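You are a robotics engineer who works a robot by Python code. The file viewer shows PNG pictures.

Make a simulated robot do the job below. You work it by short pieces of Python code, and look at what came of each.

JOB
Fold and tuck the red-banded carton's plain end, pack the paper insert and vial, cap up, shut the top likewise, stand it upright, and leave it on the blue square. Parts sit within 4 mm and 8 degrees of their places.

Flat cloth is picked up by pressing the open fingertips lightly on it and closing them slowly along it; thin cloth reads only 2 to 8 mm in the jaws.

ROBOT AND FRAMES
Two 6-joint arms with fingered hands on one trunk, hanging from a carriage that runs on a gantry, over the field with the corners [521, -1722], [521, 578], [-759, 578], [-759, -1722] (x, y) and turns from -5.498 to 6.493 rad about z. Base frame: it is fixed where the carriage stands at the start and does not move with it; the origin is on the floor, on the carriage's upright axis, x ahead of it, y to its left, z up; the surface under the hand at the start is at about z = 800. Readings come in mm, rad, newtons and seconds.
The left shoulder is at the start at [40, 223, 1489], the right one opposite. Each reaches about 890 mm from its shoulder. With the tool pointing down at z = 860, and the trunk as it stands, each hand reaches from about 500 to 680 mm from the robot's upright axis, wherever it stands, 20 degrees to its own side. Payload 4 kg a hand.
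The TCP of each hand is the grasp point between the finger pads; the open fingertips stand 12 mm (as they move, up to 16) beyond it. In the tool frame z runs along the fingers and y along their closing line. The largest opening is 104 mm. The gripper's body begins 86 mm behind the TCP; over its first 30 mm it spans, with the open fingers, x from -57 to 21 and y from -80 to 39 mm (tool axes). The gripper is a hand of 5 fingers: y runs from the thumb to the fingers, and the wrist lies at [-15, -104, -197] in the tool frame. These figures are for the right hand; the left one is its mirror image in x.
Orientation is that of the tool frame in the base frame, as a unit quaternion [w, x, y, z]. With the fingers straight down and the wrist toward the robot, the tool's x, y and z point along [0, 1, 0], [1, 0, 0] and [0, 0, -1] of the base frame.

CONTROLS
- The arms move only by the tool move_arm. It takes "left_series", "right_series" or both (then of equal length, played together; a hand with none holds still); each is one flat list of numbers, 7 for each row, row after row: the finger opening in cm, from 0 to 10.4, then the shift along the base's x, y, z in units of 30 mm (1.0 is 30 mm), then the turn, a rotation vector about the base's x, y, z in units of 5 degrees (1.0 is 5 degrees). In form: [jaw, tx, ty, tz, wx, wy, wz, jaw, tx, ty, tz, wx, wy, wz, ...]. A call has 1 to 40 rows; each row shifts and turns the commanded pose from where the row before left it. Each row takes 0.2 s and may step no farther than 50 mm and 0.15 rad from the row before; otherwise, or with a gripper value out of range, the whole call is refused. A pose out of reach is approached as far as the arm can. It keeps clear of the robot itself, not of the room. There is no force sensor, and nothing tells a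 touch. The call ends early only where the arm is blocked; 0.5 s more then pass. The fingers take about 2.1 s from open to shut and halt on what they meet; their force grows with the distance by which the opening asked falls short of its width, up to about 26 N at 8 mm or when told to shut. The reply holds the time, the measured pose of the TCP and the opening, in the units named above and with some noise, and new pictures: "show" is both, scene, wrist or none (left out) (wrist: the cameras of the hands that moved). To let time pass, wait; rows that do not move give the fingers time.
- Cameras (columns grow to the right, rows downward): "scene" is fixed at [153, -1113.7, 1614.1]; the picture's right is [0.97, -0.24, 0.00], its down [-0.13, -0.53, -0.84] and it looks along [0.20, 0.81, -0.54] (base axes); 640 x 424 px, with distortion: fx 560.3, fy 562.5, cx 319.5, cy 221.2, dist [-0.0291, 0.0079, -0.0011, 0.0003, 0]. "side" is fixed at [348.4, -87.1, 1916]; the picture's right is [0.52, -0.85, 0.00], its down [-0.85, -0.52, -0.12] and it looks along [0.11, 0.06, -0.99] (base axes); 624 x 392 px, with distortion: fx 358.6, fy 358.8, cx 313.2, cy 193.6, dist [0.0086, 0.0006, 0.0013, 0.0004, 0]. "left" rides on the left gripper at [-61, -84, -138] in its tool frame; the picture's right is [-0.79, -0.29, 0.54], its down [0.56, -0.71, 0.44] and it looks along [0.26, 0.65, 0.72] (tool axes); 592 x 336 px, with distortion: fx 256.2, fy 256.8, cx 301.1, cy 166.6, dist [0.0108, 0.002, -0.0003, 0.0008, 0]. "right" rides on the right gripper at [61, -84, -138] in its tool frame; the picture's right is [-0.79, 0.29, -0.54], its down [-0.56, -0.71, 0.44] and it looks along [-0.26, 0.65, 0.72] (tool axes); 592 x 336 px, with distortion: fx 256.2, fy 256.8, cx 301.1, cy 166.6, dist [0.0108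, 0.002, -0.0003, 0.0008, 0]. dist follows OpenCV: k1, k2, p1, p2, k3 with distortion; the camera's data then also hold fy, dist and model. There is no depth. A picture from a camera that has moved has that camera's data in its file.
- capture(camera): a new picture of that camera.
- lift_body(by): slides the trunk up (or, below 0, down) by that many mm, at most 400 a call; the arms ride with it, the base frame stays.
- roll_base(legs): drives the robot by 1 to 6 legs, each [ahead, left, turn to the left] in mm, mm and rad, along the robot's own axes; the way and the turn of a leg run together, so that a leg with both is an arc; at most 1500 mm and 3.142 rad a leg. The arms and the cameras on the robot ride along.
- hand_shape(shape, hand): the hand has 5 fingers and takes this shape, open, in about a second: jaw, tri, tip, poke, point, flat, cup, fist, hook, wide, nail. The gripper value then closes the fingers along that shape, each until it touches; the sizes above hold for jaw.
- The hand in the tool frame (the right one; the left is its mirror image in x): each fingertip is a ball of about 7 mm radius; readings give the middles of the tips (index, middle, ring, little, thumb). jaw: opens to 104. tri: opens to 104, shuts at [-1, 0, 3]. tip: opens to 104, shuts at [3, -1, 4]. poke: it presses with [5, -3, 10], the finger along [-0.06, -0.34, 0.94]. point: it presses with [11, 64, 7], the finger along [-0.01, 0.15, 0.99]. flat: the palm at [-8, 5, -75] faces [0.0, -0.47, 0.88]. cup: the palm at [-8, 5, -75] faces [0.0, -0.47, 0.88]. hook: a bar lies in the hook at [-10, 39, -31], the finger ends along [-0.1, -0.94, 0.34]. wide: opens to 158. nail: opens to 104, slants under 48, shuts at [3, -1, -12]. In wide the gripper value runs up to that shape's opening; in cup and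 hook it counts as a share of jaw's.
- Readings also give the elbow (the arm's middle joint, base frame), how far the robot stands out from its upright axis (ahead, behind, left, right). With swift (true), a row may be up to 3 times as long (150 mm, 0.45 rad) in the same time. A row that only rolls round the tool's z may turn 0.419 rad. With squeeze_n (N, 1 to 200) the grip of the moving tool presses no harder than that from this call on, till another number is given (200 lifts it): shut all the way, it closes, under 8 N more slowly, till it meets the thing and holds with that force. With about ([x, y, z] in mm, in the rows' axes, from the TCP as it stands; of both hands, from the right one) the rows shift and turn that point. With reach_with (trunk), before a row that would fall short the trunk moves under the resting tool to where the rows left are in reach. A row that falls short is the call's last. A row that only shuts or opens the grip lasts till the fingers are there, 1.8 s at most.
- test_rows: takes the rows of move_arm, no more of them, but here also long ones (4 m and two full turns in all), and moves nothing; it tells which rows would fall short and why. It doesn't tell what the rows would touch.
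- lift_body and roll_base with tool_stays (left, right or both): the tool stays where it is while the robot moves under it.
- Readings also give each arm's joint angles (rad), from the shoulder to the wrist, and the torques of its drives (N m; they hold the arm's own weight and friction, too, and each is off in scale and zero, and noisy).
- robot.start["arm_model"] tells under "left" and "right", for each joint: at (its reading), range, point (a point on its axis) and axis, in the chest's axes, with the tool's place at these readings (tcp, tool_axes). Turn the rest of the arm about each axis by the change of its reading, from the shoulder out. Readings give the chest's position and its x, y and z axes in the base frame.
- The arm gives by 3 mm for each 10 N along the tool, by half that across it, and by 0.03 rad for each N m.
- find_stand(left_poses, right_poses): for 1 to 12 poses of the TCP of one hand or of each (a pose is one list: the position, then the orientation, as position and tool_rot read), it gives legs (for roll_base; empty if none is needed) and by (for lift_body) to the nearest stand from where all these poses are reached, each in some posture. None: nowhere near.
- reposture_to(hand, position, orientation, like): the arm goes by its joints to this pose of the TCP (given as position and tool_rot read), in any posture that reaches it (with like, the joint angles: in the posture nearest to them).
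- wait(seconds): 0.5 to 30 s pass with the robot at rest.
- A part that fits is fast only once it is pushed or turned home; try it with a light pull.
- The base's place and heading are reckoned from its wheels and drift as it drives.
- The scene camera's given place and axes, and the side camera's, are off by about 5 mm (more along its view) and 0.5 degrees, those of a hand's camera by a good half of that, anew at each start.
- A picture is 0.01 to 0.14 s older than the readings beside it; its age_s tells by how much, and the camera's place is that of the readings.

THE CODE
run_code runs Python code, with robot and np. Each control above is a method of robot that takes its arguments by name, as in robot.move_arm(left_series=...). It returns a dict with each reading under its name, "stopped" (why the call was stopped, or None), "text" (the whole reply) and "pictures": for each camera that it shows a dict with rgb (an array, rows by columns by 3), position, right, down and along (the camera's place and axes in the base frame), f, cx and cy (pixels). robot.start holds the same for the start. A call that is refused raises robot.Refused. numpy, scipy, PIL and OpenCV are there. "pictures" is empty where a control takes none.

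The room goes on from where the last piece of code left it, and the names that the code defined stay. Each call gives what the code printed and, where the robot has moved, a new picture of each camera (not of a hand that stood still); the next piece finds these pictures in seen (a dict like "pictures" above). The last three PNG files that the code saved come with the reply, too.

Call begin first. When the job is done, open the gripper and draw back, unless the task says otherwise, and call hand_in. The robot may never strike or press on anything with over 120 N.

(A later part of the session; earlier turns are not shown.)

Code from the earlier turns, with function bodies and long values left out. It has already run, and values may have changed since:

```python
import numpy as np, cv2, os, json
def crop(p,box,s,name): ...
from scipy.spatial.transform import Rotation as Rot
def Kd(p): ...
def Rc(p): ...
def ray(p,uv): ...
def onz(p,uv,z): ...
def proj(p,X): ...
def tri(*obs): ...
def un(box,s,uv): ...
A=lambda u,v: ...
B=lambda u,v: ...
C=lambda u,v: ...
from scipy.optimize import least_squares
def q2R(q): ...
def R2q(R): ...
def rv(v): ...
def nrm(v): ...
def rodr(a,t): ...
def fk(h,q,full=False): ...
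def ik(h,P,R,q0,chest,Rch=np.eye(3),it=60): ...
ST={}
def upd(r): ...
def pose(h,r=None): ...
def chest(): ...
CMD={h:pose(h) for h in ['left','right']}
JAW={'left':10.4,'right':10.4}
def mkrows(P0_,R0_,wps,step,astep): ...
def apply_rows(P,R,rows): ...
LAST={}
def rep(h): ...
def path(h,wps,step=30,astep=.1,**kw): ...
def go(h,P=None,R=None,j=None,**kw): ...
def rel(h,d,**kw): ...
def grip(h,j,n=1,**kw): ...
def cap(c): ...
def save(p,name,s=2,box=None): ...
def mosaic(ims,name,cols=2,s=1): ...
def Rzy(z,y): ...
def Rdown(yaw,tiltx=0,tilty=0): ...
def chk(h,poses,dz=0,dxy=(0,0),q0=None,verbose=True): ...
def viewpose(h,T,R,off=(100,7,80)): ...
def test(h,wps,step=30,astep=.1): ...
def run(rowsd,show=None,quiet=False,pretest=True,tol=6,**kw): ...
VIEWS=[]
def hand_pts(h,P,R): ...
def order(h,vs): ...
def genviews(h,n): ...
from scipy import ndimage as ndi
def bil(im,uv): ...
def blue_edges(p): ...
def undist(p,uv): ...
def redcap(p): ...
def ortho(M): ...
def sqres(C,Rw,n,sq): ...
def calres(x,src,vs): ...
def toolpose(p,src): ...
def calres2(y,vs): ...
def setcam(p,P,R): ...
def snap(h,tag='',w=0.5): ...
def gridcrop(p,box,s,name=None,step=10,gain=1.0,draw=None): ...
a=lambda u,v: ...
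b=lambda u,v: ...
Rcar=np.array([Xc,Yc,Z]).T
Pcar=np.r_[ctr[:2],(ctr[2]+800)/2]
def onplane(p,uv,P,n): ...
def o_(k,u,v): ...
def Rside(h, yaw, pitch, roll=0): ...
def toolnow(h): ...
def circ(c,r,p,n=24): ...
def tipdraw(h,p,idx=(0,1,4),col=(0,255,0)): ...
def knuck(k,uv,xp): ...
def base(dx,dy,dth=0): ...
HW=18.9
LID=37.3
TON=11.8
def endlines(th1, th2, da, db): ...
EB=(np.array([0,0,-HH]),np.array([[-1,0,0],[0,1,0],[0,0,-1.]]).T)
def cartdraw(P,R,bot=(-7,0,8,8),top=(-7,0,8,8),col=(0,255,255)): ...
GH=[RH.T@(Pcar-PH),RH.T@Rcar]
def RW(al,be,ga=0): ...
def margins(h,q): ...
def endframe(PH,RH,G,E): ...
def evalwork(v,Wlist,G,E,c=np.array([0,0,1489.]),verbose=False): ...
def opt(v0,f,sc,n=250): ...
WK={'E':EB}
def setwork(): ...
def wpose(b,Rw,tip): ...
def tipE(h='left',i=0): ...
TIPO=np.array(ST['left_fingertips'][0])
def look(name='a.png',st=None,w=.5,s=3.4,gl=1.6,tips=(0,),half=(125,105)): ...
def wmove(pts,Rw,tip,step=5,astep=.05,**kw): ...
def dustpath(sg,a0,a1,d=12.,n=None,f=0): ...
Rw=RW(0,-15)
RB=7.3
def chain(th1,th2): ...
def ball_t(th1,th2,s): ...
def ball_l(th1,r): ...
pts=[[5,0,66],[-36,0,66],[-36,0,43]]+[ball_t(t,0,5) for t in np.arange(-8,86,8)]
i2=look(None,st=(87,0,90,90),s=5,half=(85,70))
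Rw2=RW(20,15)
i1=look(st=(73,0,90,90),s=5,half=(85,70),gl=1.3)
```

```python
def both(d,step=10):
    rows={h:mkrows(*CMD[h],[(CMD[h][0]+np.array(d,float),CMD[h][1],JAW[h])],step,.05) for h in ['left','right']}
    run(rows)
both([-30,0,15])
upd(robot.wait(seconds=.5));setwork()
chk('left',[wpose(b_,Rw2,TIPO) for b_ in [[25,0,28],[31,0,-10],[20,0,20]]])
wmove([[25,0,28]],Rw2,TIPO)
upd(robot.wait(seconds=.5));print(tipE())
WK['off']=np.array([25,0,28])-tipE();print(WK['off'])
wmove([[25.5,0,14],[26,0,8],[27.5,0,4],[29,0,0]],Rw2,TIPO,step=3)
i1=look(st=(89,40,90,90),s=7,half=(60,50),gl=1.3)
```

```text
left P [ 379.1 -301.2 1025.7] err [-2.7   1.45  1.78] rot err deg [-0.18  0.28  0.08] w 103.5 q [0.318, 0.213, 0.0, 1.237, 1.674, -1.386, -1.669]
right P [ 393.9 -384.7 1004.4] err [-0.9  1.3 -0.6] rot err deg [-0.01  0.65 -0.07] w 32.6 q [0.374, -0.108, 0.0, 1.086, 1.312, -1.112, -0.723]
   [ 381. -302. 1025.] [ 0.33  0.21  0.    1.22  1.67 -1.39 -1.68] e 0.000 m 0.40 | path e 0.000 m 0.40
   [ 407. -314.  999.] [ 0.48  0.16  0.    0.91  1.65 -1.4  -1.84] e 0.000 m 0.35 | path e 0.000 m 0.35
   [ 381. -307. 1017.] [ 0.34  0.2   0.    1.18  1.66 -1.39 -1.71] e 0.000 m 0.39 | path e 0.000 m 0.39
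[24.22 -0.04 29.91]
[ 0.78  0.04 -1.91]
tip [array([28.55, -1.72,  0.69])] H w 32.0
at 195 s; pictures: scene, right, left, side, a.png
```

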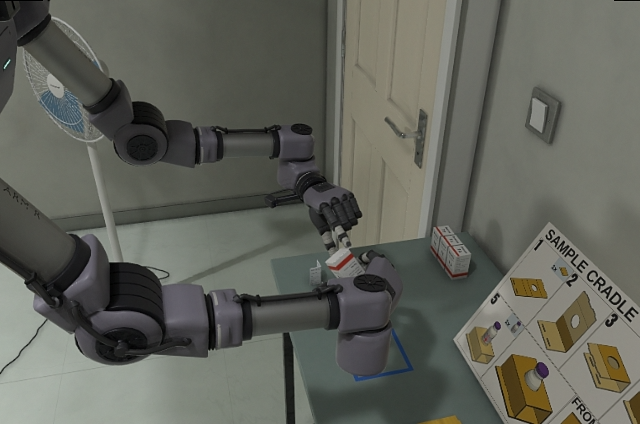

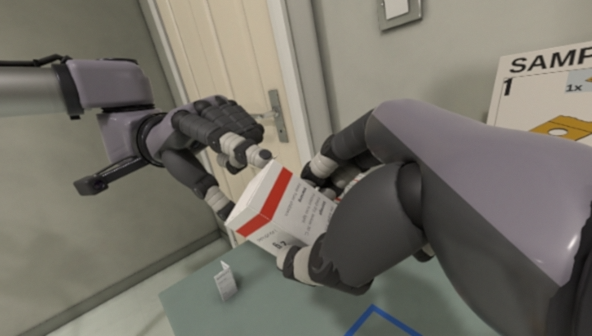

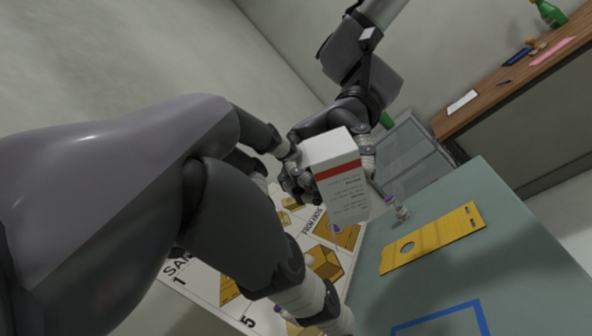

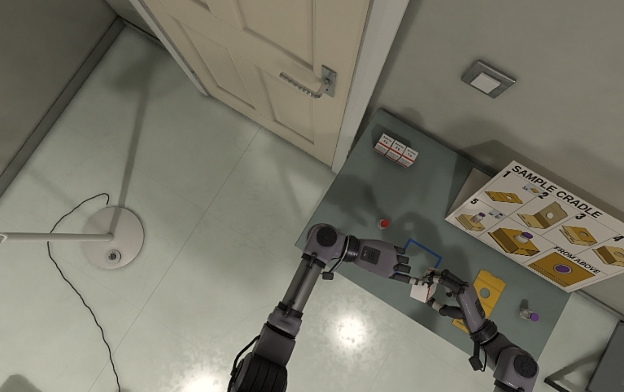

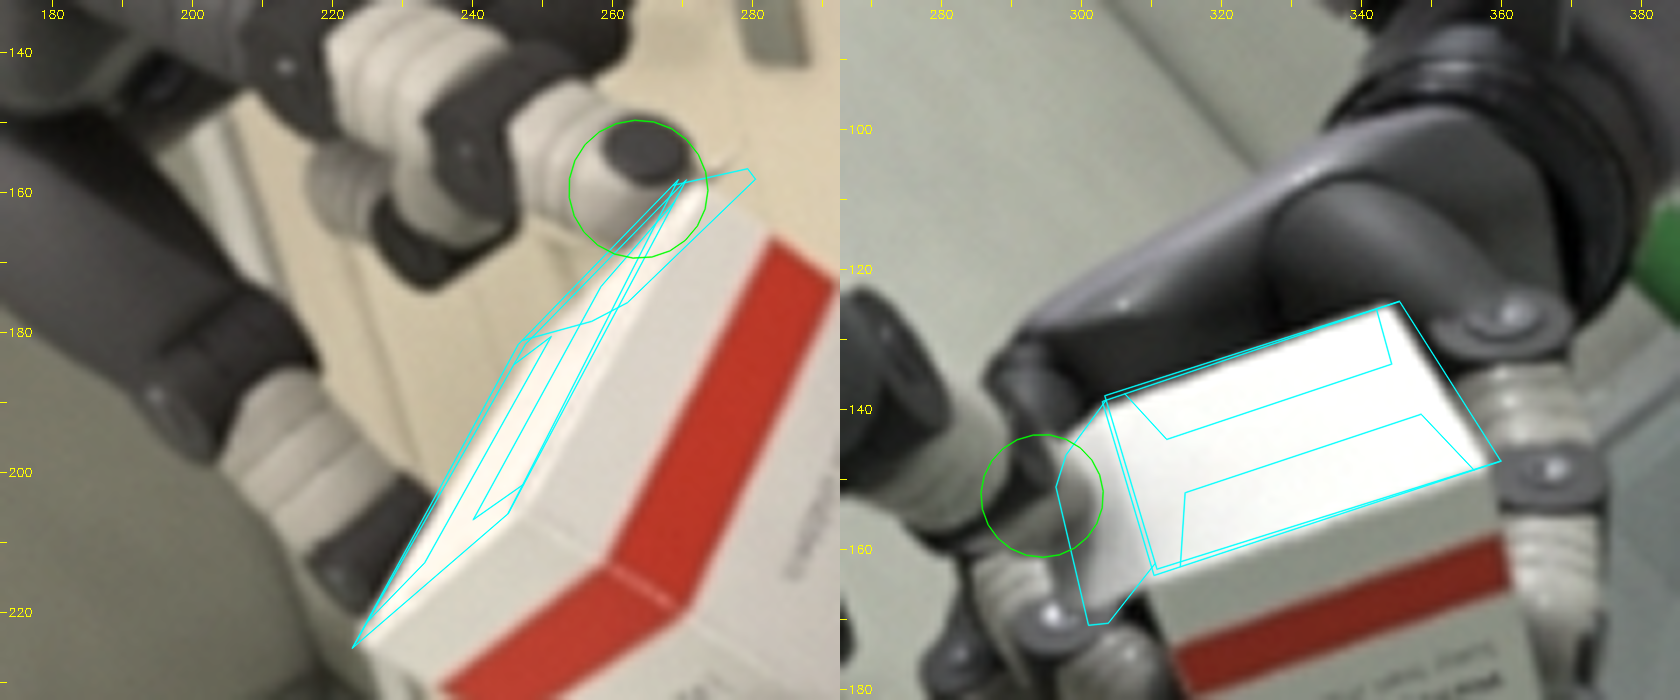

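```python
wmove([[29,0,-3],[28.5,0,-6]],Rw2,TIPO,step=2)
i1=look(None,st=(88,60,90,90),s=7,half=(60,50),gl=1.3)
wmove([[33,0,-5],[38,0,3],[38,0,12]],Rw2,TIPO,step=4)
i2=look(None,st=None,s=7,half=(60,50),gl=1.3)
mosaic(i1+i2,'a.png')
```

```text
tip [array([28.78, -1.82, -4.58])] H w 32.0
tip [array([37.59, -1.13, 12.52])] H w 31.2
at 199 s; pictures: scene, left, side, a.png
```

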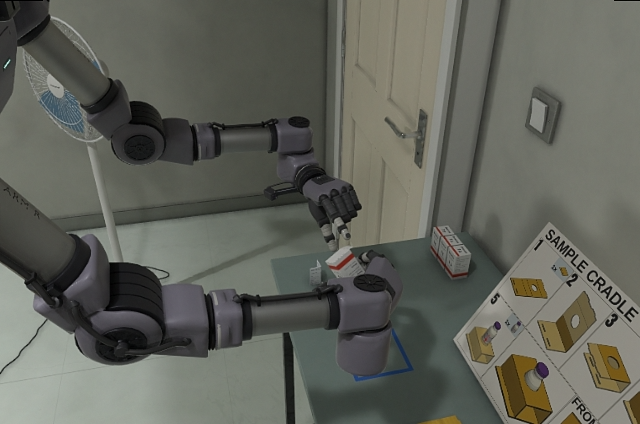

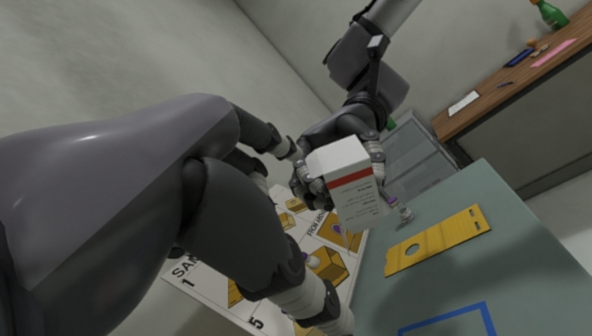

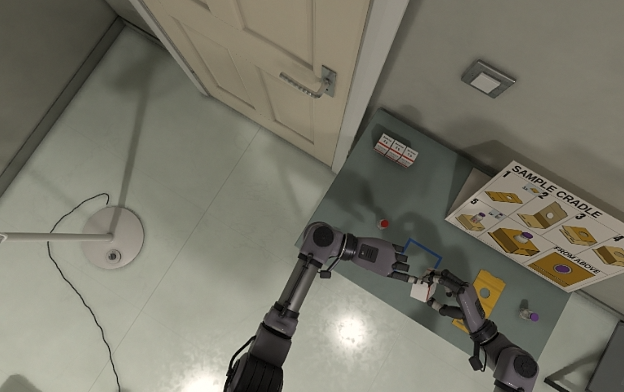

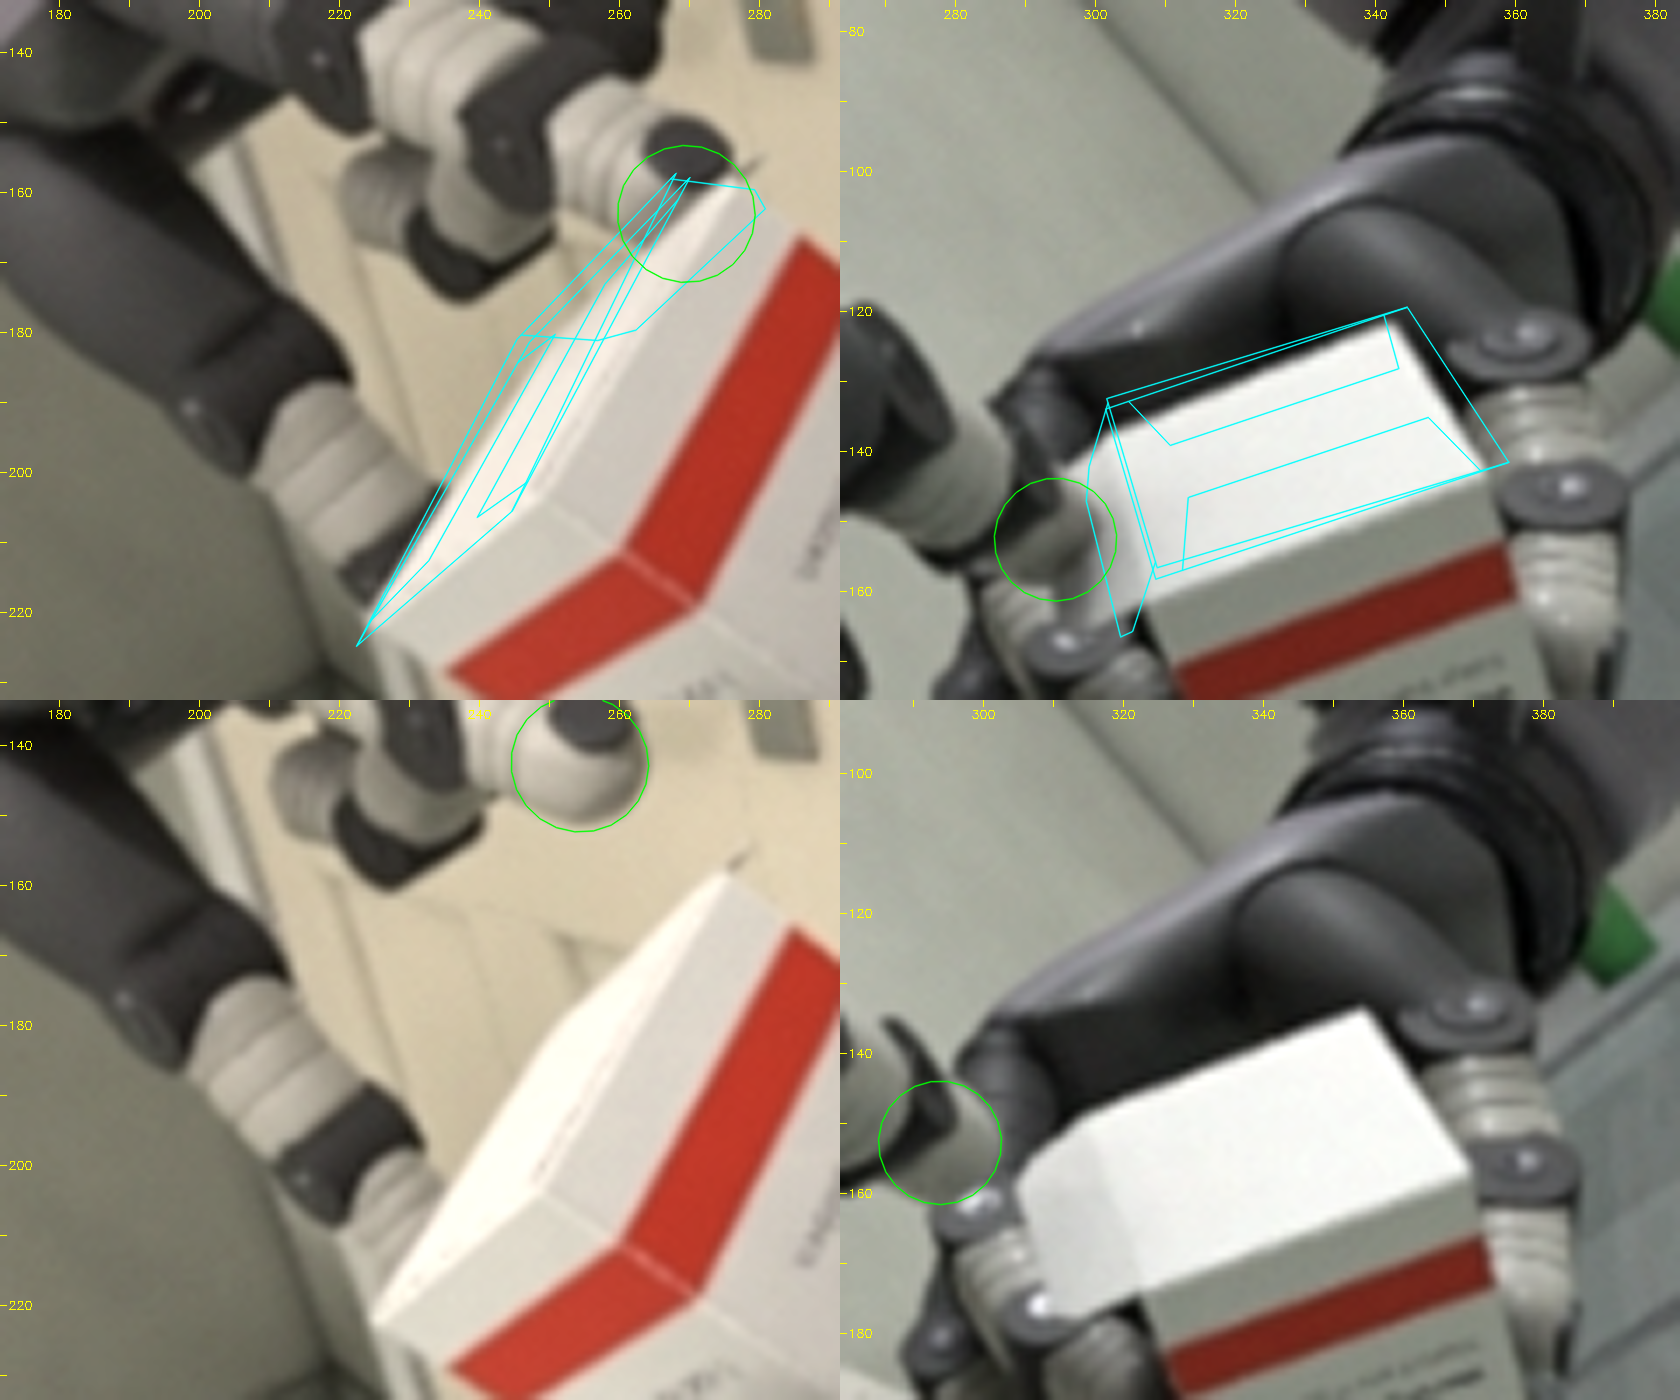

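```python
for uv in [(297,520),(283,478)]: print(Rcar.T@(onz(*b(*uv),837.9)-Pcar))
for uv in [(593,484),(574,439)]: print(Rcar.T@(onz(*b(*uv),837.9)-Pcar))
print(ST['right_fingertips'],ST['left_fingertips'])
pr,pl=LAST['pr'],LAST['pl']
mosaic([gridcrop(pr,(200,130,320,270),7),gridcrop(pl,(290,120,410,260),7,gain=1.2)],'a.png')
```

```text
[-18.46 -18.92 -25.62]
[-18.89 -18.92 -17.88]
[ 19.09 -18.92 -25.24]
[ 19.04 -18.92 -17.59]
[[8.2, 22.7, 3.4], [-9.8, 21.6, 3.7], [-27.0, -3.7, -66.0], [-42.7, -6.9, -71.4], [-0.1, -26.3, 3.2]] [[-11.0, 57.7, 2.8], [9.8, -4.0, -47.3], [26.4, -8.4, -55.2], [41.9, -9.9, -61.8], [0.3, -60.4, 1.5]]
at 199 s; pictures: a.png
```

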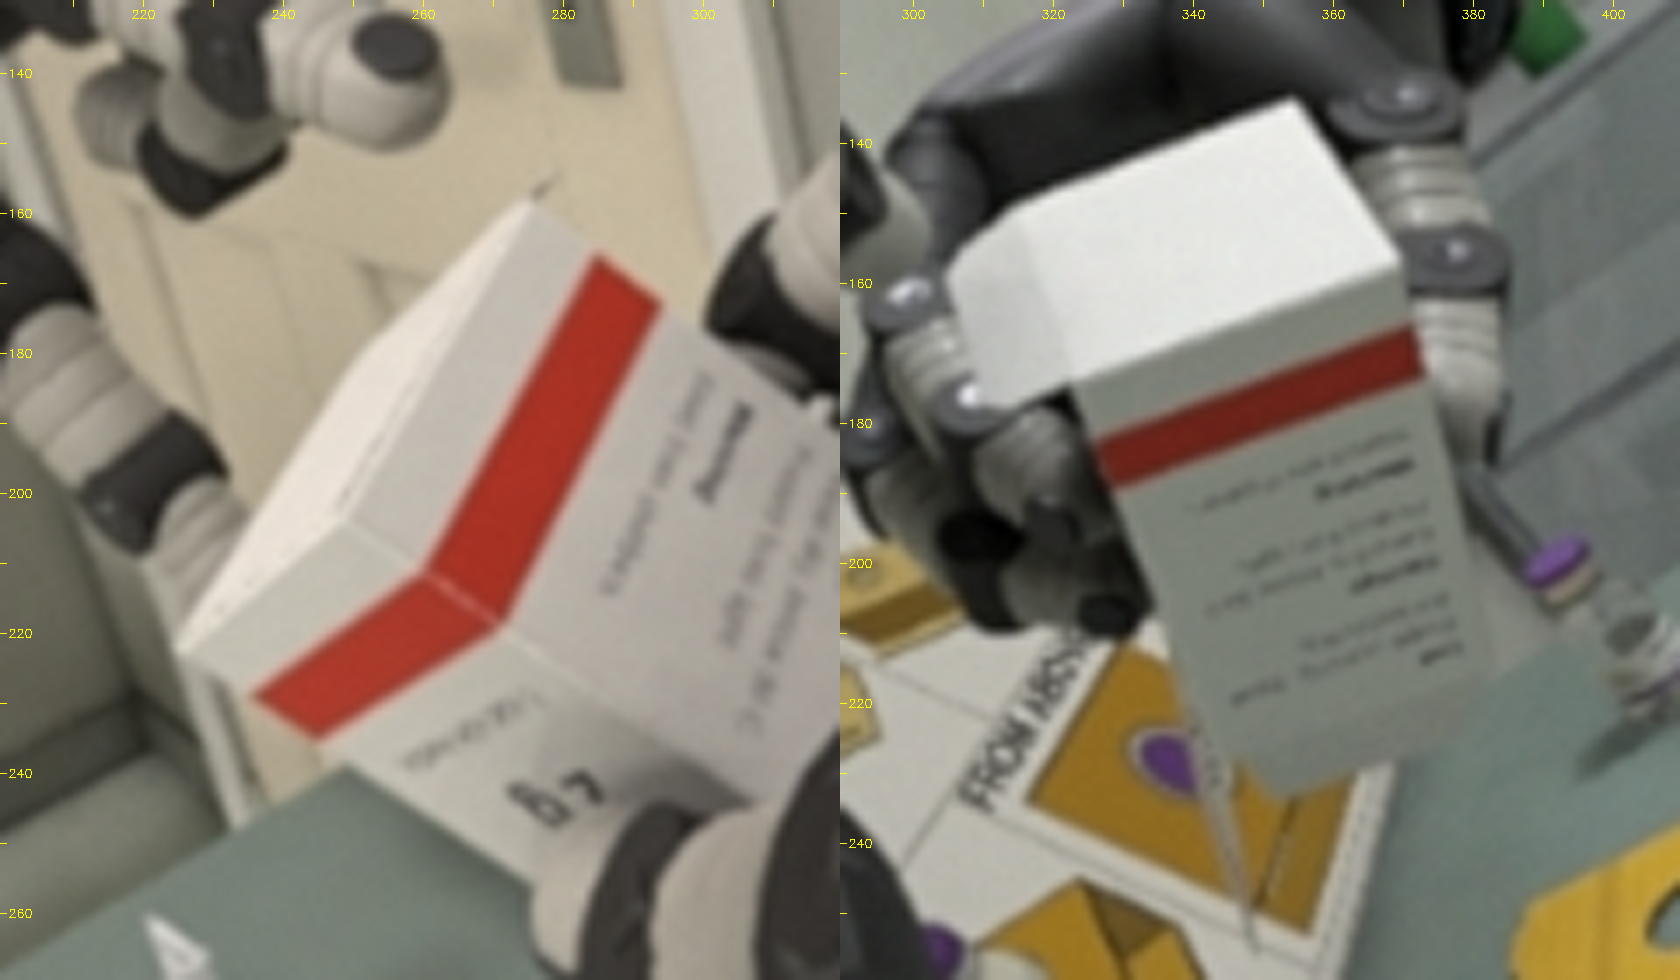

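```python
def bandedges(p,Pc,Rc_,rad=3.0):
    # measured sub-pixel points on the red band's outline, with the model point and normal of each
    im=p['rgb'].astype(float);red=(im[...,0]-im[...,1])/(im.sum(2)/3+10)
    red2=ndi.gaussian_filter(im[...,0]-im[...,1],.4)
    cam=Rc_.T@(np.array(p['position'])-Pc);out=[]
    faces=[np.array(v,float) for v in [(1,0,0),(0,1,0),(-1,0,0),(0,-1,0)]]
    vis=[(cam-n*HW-[0,0,-21])@n/np.linalg.norm(cam)>.12 for n in faces]
    front=[(cam-n*HW)@n>0 for n in faces]
    for i,n in enumerate(faces):
        if not vis[i]:continue
        t=np.cross([0,0,1.],n);segs=[]
        for z,sg in [(-25.4,-1),(-17.7,1)]:
            for a_ in np.linspace(-15,15,11): segs.append((n*HW+t*a_+[0,0,z],t,np.array([0,0,sg*1.])))
        for sg in (1,-1):
            if not front[(i+sg)%4]:
                for z in (-23,-21.5,-20): segs.append((n*HW+t*HW*sg+[0,0,z],np.array([0,0,1.]),t*sg))
        for X_,tt,oo in segs:
            uv=proj(p,np.array([X_,X_+tt,X_+oo])@Rc_.T+Pc);d=nrm(uv[1]-uv[0]);nn=np.array([-d[1],d[0]])
            if nn@(uv[2]-uv[0])<0:nn=-nn
            ss=np.arange(-rad-2,rad+2.01,.25);pts=uv[0]+ss[:,None]*nn
            if pts.min()<1 or pts[:,0].max()>590 or pts[:,1].max()>334:continue
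            v=bil(red2,pts);g=-np.gradient(ndi.gaussian_filter1d(v,2));k=np.argmax(g[6:-6])+6
            hi=v[max(0,k-8):k].max();lo=v[k:k+9].min()
            if hi-lo<22 or bil(red,pts[[k-6]])[0]<.35:continue
            w=np.clip(g[k-5:k+6],0,None)**2;s0=(w*ss[k-5:k+6]).sum()/w.sum()
            out.append((X_,uv[0]+s0*nn,nn))
    return out
def fitcarton(views,Pc,Rc_,pts=(),iters=(5,3,2),prior=(3,4),free=None,verbose=True):
    # views[0] is the anchor; the others get a small offset each. pts: (view index, carton-frame point or fn(extra), uv)
    nv=len(views);ex0=np.array(free if free is not None else [],float);x=np.r_[np.zeros(6+3*(nv-1)),ex0]
    def get(x,k):
        P=Pc+Rc_@x[:3];R=Rc_@rv(np.radians(x[3:6]))
        return (P+x[3+3*k:6+3*k] if k else P),R
    for rad in iters:
        E=[bandedges(p,*get(x,k),rad) for k,p in enumerate(views)]
        def res(x):
            o=[x[:3]/prior[0]*.3,x[3:6]/prior[1]*.3,x[6:3+3*nv]/.8*.3]
            for k,p in enumerate(views):
                P,R=get(x,k)
                if E[k]:
                    uv=proj(p,np.array([e[0] for e in E[k]])@R.T+P);o.append(((uv-np.array([e[1] for e in E[k]]))*np.array([e[2] for e in E[k]])).sum(1)*.6)
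            for k,X_,uv in pts:
                P,R=get(x,k);XX=X_(x[3+3*nv:]) if callable(X_) else np.array(X_,float);o.append((proj(views[k],R@XX+P)[0]-uv)*.7)
            return np.concatenate(o)
        s_=least_squares(res,x,loss='soft_l1',f_scale=.4);x=s_.x
    if verbose: print('fit d',x[:6],'offs',x[6:3+3*nv],'extra',x[3+3*nv:],'n',[len(e) for e in E],'rms',np.sqrt(np.mean(res(x)**2)).round(2))
    return get(x,0),x[6:3+3*nv].reshape(-1,3),x[3+3*nv:]
def e2c(X_,E=None):
    E=E or WK['E'];return E[1]@np.array(X_,float)+E[0]
def tong(s_,d,E=None):
    def f(ex):
        a=np.radians(ex[0]);b_=a+np.radians(ex[1]);L=ex[2] if len(ex)>2 else LID
        return e2c(np.array([-HW+L*np.sin(a)+d*np.sin(b_),s_,L*np.cos(a)+d*np.cos(b_)]),E)
    return f
h_=lambda u,v:un((200,130),7,(u,v)); w_=lambda u,v:un((290,120),7,(u-840,v))
pts=[(0,e2c([-HW,HW,0]),h_(176,652)),(0,e2c([-HW,-HW,0]),h_(343,519)),(0,e2c([HW,-HW,0]),h_(530,199)),
 (1,e2c([-HW,-HW,0]),w_(1295,97)),(1,e2c([-HW,HW,0]),w_(1402,260)),(1,e2c([HW,HW,0]),w_(1070,382)),
 (1,tong(17.8,TON-3),w_(1005,409)),(1,tong(14.5,TON),w_(980,399)),(1,tong(-14.5,TON),w_(947,278)),(1,tong(-17.8,TON-3),w_(957,248)),(1,tong(-HW,0),w_(1018,205)),(1,tong(HW,0),w_(1070,380))]
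(Pc,Rc_),offs,ex=fitcarton([pr,pl],pr['P']+pr['R']@GH[0],pr['R']@GH[1],pts,free=[89,30,37.3])
(Pc2,Rc2),offs2,_=fitcarton([pr,pl],pr['P']+pr['R']@GH[0],pr['R']@GH[1])
def banddraw(P,R):
    sq=np.array([[1,1],[1,-1],[-1,-1],[-1,1],[1,1]])*HW
    return [(np.c_[sq,np.full(5,z)]@R.T+P,(255,255,0)) for z in (-25.4,-17.7)]
mosaic([gridcrop(pr,(200,130,320,270),7,draw=cartdraw(Pc,Rc_,(ex[0],ex[1],90,90))),gridcrop(pl,(290,120,410,260),7,gain=1.2,draw=cartdraw(Pc+offs[0],Rc_,(ex[0],ex[1],90,90)))],'a.png')
```

```text
fit d [-0.17  0.73  0.8  -0.91  2.73  0.1 ] offs [ 0.26 -0.36 -0.12] extra [88.98 14.88 36.94] n [50, 28] rms 0.22
fit d [-0.08  0.49  0.82 -0.62  2.9  -0.02] offs [ 0.42 -0.29 -0.12] extra [] n [50, 28] rms 0.11
at 199 s; pictures: a.png
```

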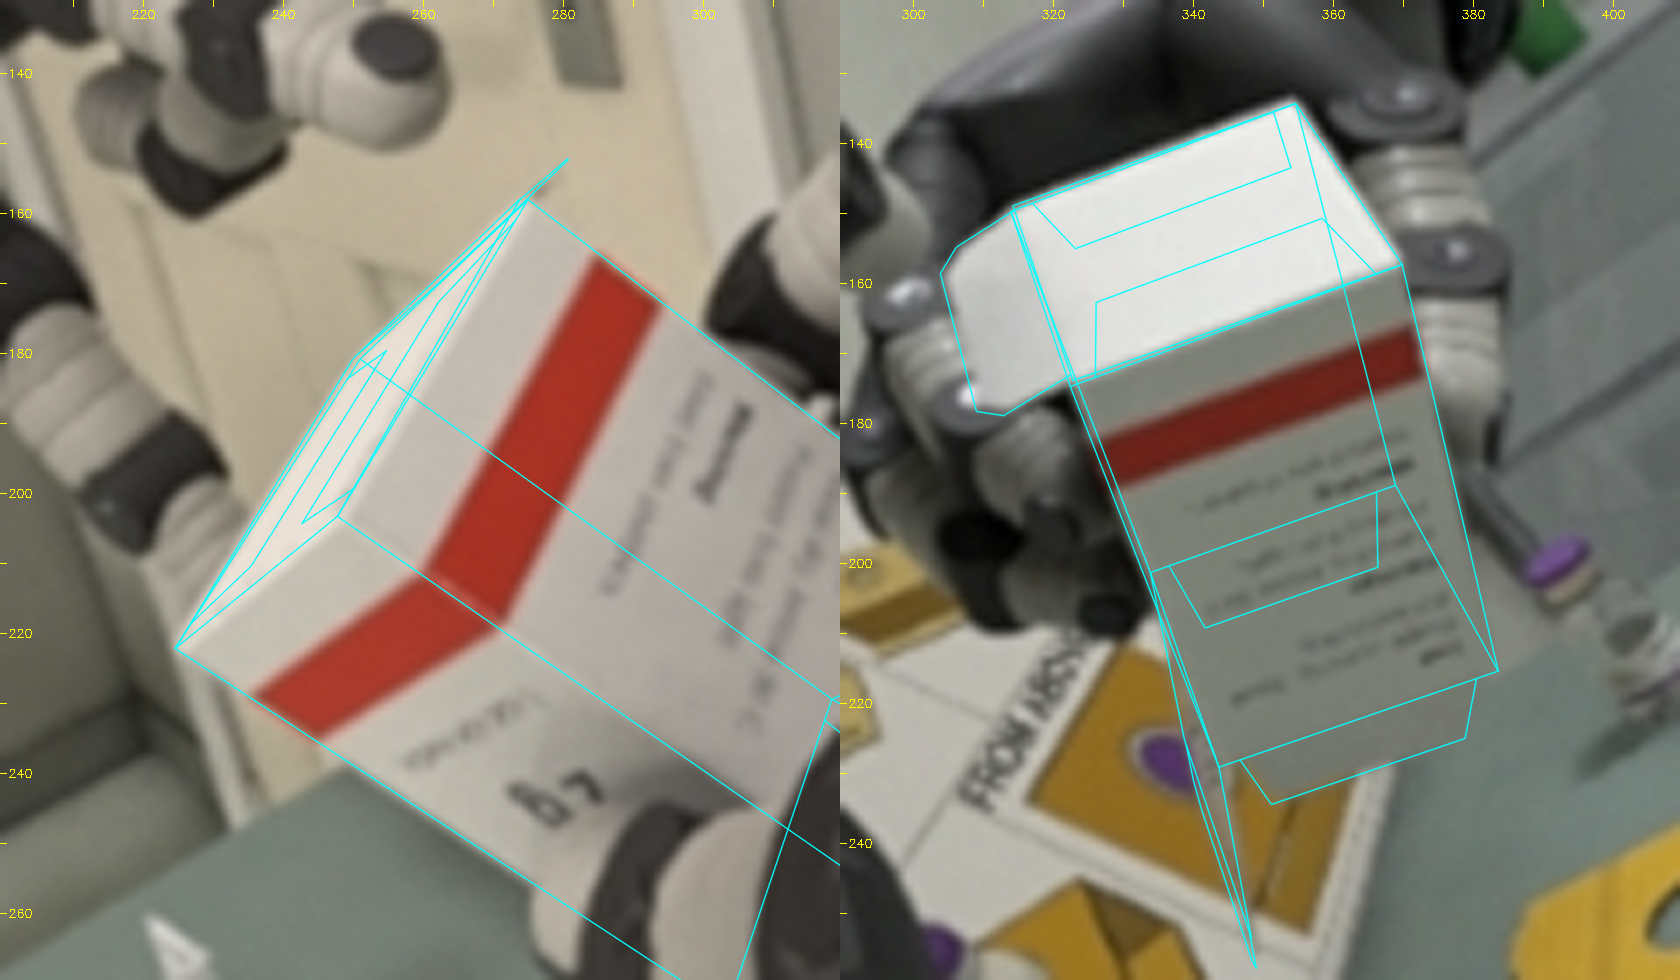

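```python
GH=[pr['R'].T@(Pc-pr['P']),pr['R'].T@Rc_]
ims=[]
for k in (-6,-4):
    pl_,pr_=VIEWS[k],VIEWS[k+1]
    (P1,R1),of,_=fitcarton([pr_,pl_],pr_['P']+pr_['R']@GH[0],pr_['R']@GH[1])
    Pe,Re=P1+R1@EB[0],R1@EB[1]
    tp=pl_['P']+pl_['R']@pl_['tips'][0]-of[0];print('tips',pl_['tips'][0],'ball in end frame',Re.T@(tp-Pe))
    dr=[]
    for t2 in (20,40,60):
        dr.append((endlines(89,t2,90,90)[1][[4,5]]@Re.T+Pe+of[0],(255,0,255)))
    ims+=[gridcrop(pr_,(240,135,300,185),12,draw=[(circ(tp,7,pr_),(0,255,0))]),gridcrop(pl_,(275,130,335,180),12,gain=1.2,draw=dr)]
mosaic(ims,'a.png')
```

```text
fit d [ 0.56 -0.42 -0.14  1.22 -1.11  0.03] offs [ 0.59 -0.25  0.09] extra [] n [50, 28] rms 0.11
tips [-11.6  58.7   3.5] ball in end frame [27.06 -1.26  3.16]
fit d [ 0.5  -0.29  0.14 -0.45  0.97  0.35] offs [ 0.64 -0.27 -0.88] extra [] n [50, 28] rms 0.12
tips [-11.3  58.7   3.2] ball in end frame [26.77 -0.92  0.63]
at 199 s; pictures: a.png
```

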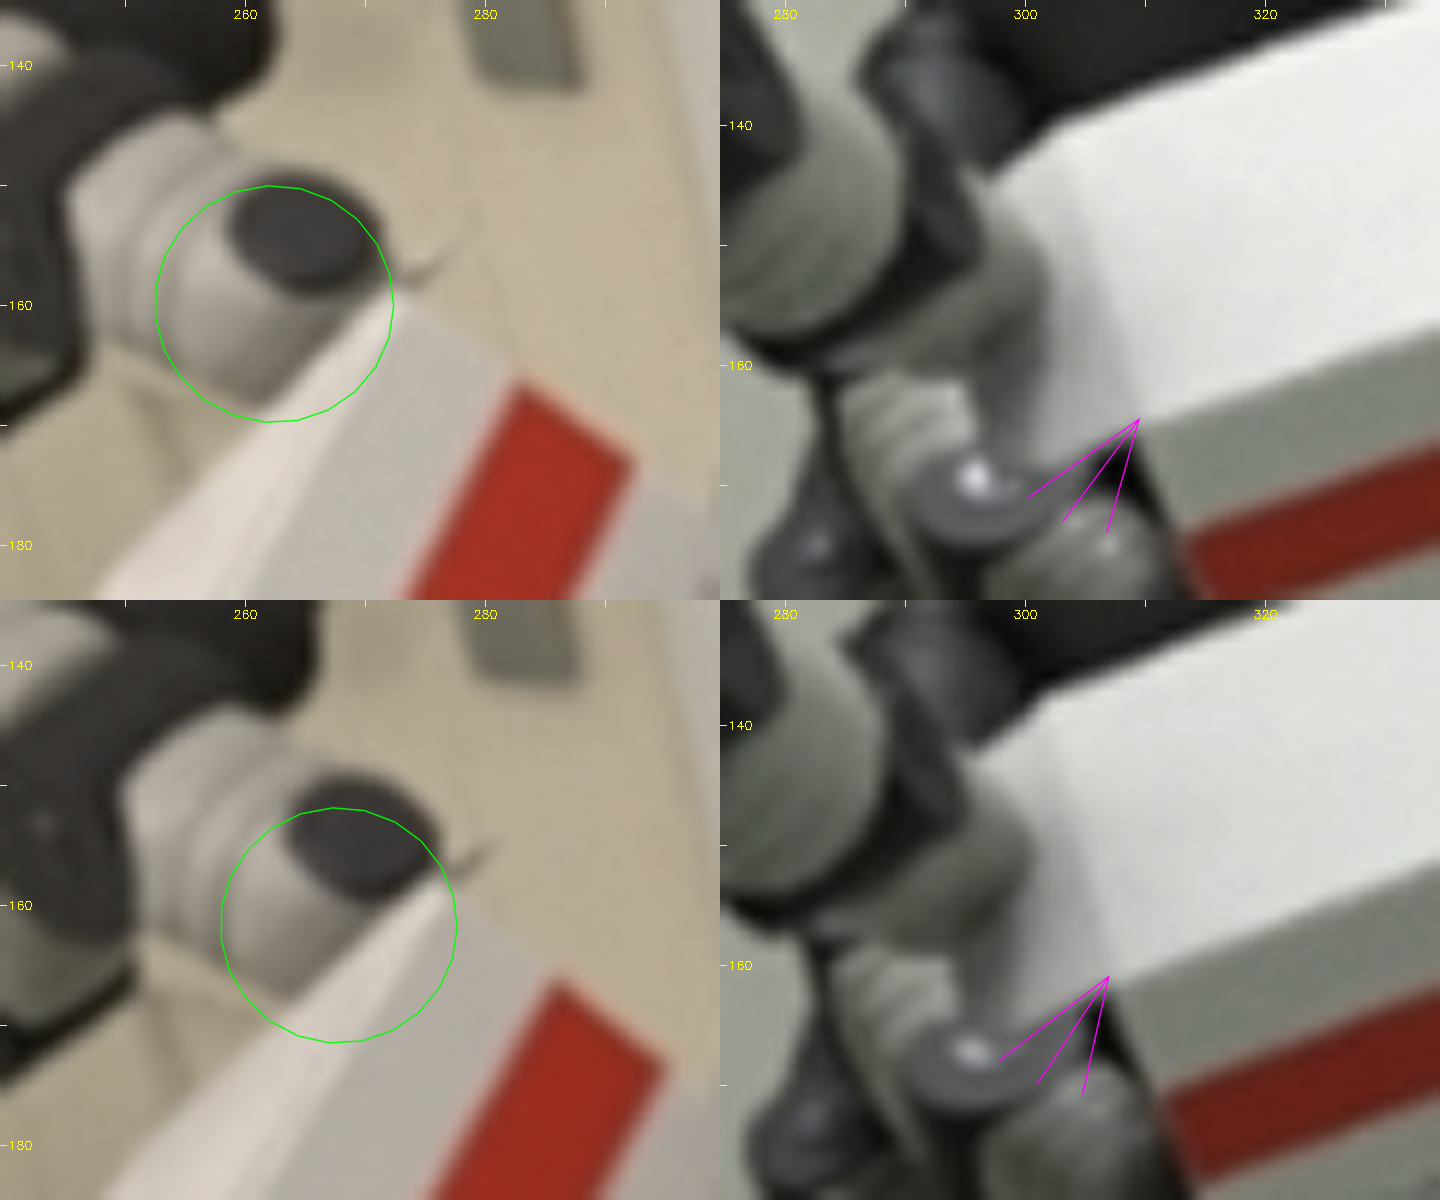

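```python
LID=37.0
def torq(h='left',n=3):
    T=[]
    for k in range(n):
        upd(robot.wait(seconds=.5));T.append(ST[h+'_joint torques'])
    return np.mean(T,0)
def meas(w=.5,update=True,verbose=False):
    pl=snap('left',w=w);pr=snap('right',w=0)
    (P1,R1),of,_=fitcarton([pr,pl],pr['P']+pr['R']@GH[0],pr['R']@GH[1],verbose=verbose)
    g=[pr['R'].T@(P1-pr['P']),pr['R'].T@R1]
    drot=np.degrees(Rot.from_matrix(GH[1].T@g[1]).as_rotvec());dp=GH[1].T@(g[0]-GH[0])
    if update: GH[0],GH[1]=g
    E=WK['E'];Pe,Re=P1+R1@E[0],R1@E[1]
    ball=Re.T@(pl['P']+pl['R']@pl['tips'][0]-of[0]-Pe)
    M=dict(pl=pl,pr=pr,Pe=Pe,Re=Re,of=of[0],ball=ball,dp=dp,drot=drot,Pc=P1,Rc=R1);LAST['M']=M
    return M
def sync(M,tip):
    # work frame from the fit; offset so that commanded ball = seen ball
    WK['P'],WK['R']=M['Pe'],M['Re']
    cmdball=WK['R'].T@(CMD['left'][0]+CMD['left'][1]@np.array(tip)-WK['P'])
    WK['off']=cmdball-M['ball'];print('ball',M['ball'],'off',WK['off'])
def show(M,ctr=(15,0,3),half=(32,26),s=9,st=None,fan=None,gl=1.2,ball=True):
    ims=[]
    for p,of,g in [(M['pr'],0,1.05),(M['pl'],M['of'],gl)]:
        Pe=M['Pe']+of;Re=M['Re'];dr=[]
        if st is not None:
            dr+=[(l@Re.T+Pe,(0,255,255)) for l in endlines(*st,90,90)[:2]]
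        if fan is not None:
            for t2 in fan[1]: dr.append((endlines(fan[0],t2,90,90)[1][[4,5] if p['h']=='left' else [0,1]]@Re.T+Pe,(255,0,255)))
        if ball: dr.append((circ(Pe+Re@M['ball'],7,p),(0,255,0)))
        u=proj(p,Pe+Re@np.array(ctr,float))[0];bx=(int(u[0]-half[0]),int(u[1]-half[1]));p['box']=bx;p['s']=s
        ims.append(gridcrop(p,(*bx,bx[0]+2*half[0],bx[1]+2*half[1]),s,gain=g,draw=dr))
    return ims
M=meas();sync(M,TIPO)
RB=7.0
wmove([ball_t(89,16,10.5)+[0.5,0,4]],Rw2,TIPO,step=3)
M=meas();sync(M,TIPO);T0=torq();TH0=np.array(ST['right_joint torques']);print(T0)
ims=[]
for t2 in (16,26,36,46):
    wmove([ball_t(89,t2,10.5)],Rw2,TIPO,step=2)
    T=torq();M=meas(w=0,update=False)
    print(t2,ball_t(89,t2,10.5),'ball',M['ball'],'dT',T-T0,'tip',ST['left_fingertips'][0],'carton',M['dp'],M['drot'])
    ims+=show(M,fan=(89,(20,40,60)),s=7)
mosaic(ims,'a.png',4)
```

```text
ball [34.23 -0.22 15.98] off [ 1.27  0.71 -2.8 ]
ball [31.17  0.08  9.96] off [ 0.64  0.64 -4.02]
[16.27  3.73  0.25  6.13  1.22 -0.19 -0.02]
16 [30.05  0.    4.69] ball [29.79  1.02  4.14] dT [ 0.21  0.03  0.02 -0.09  0.05 -0.04 -0.01] tip [-11.0, 57.7, 2.8] carton [-0.14 -0.49  0.01] [-1.14 -0.16 -0.38]
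26 [30.57  0.    2.55] ball [30.82  1.1   2.09] dT [ 0.09 -0.24 -0.09 -0.04 -0.07  0.02 -0.01] tip [-10.8, 57.0, 3.0] carton [-0.15 -0.41  0.03] [-0.43  0.07 -0.29]
36 [30.71  0.    0.36] ball [31.45 -0.44  0.51] dT [-0.87 -0.59  0.12 -1.08 -0.7   0.15 -0.08] tip [-9.9, 52.8, 5.0] carton [0.34 0.45 1.02] [ 6.42  1.12 -0.5 ]
46 [30.47  0.   -1.83] ball [31.61 -0.76  0.58] dT [-1.33 -1.32  0.05 -1.26 -0.93  0.13 -0.09] tip [-9.5, 48.1, 5.1] carton [0.63 1.07 2.48] [11.46  1.97 -1.16]
at 212 s; pictures: scene, left, side, a.png
```

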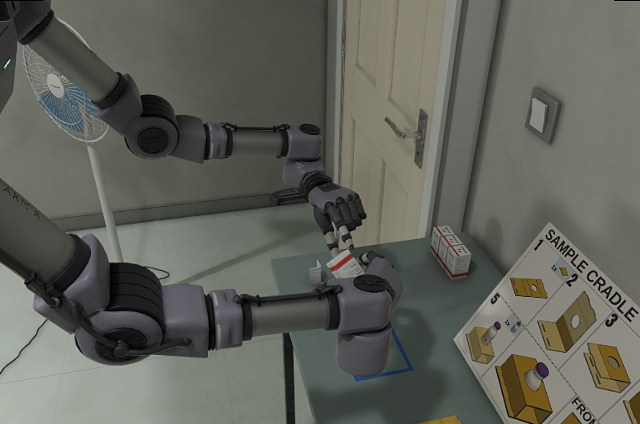

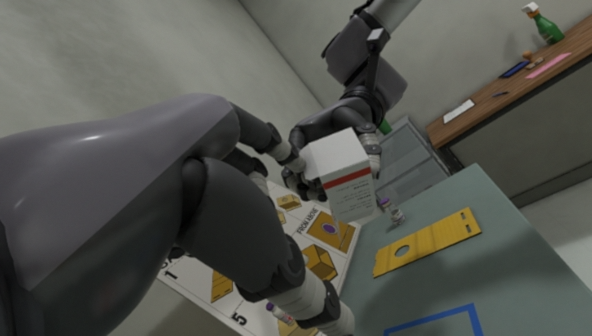

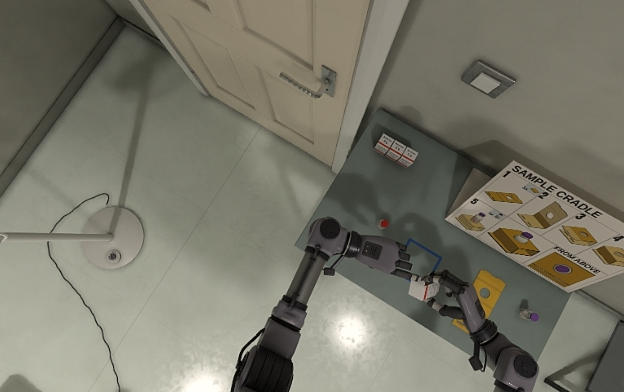

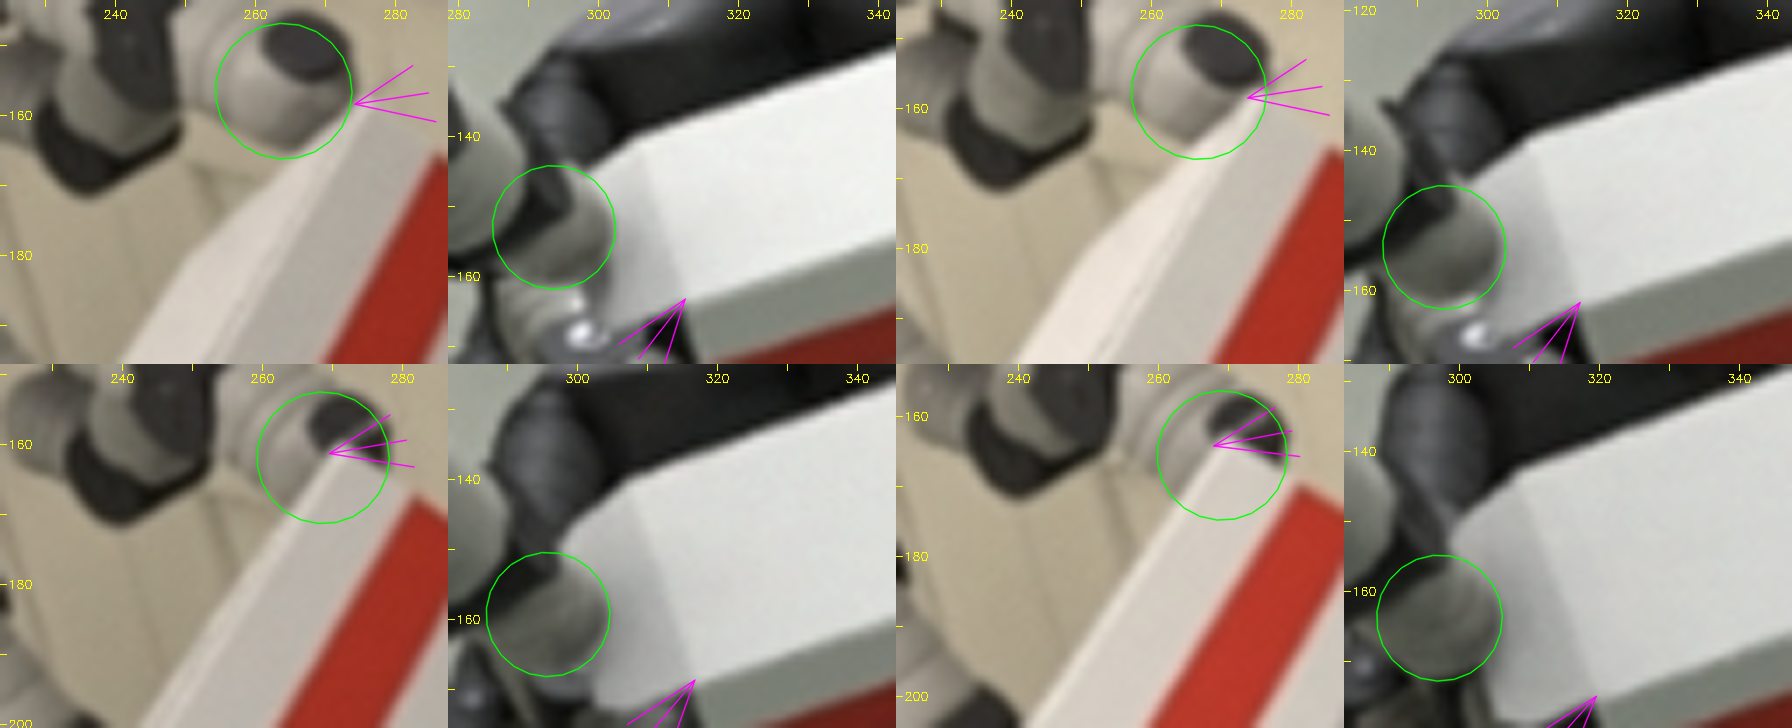

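```python
wmove([[31,0,5],[33,0,15],[36,0,25]],Rw2,TIPO,step=3)
M=meas(verbose=True);M=meas(verbose=True);sync(M,TIPO)
print(GH, ST['right_fingertips'],ST['left_fingertips'][0])
mosaic(show(M,ctr=(5,0,-5),half=(60,55),s=7,st=(89,16)),'a.png')
```

```text
fit d [-0.68  0.88  1.64  9.04  1.51 -1.39] offs [0.59 0.15 0.  ] extra [] n [50, 25] rms 0.13
fit d [-0.01  0.01  0.01  0.01  0.06 -0.02] offs [ 0.47 -0.19 -0.07] extra [] n [50, 28] rms 0.1
ball [32.7  -7.56 22.78] off [ 1.67 -2.69 -0.32]
[array([ 4.71, -0.27,  6.58]), array([[ 0.08, -0.15, -0.99],
       [-1.  , -0.03, -0.08],
       [-0.02,  0.99, -0.15]])] [[8.4, 23.9, 3.7], [-9.9, 21.1, 3.2], [-27.0, -3.7, -66.0], [-42.7, -6.9, -71.4], [-0.5, -25.2, 2.9]] [-10.2, 53.4, 5.1]
at 218 s; pictures: scene, left, side, a.png
```

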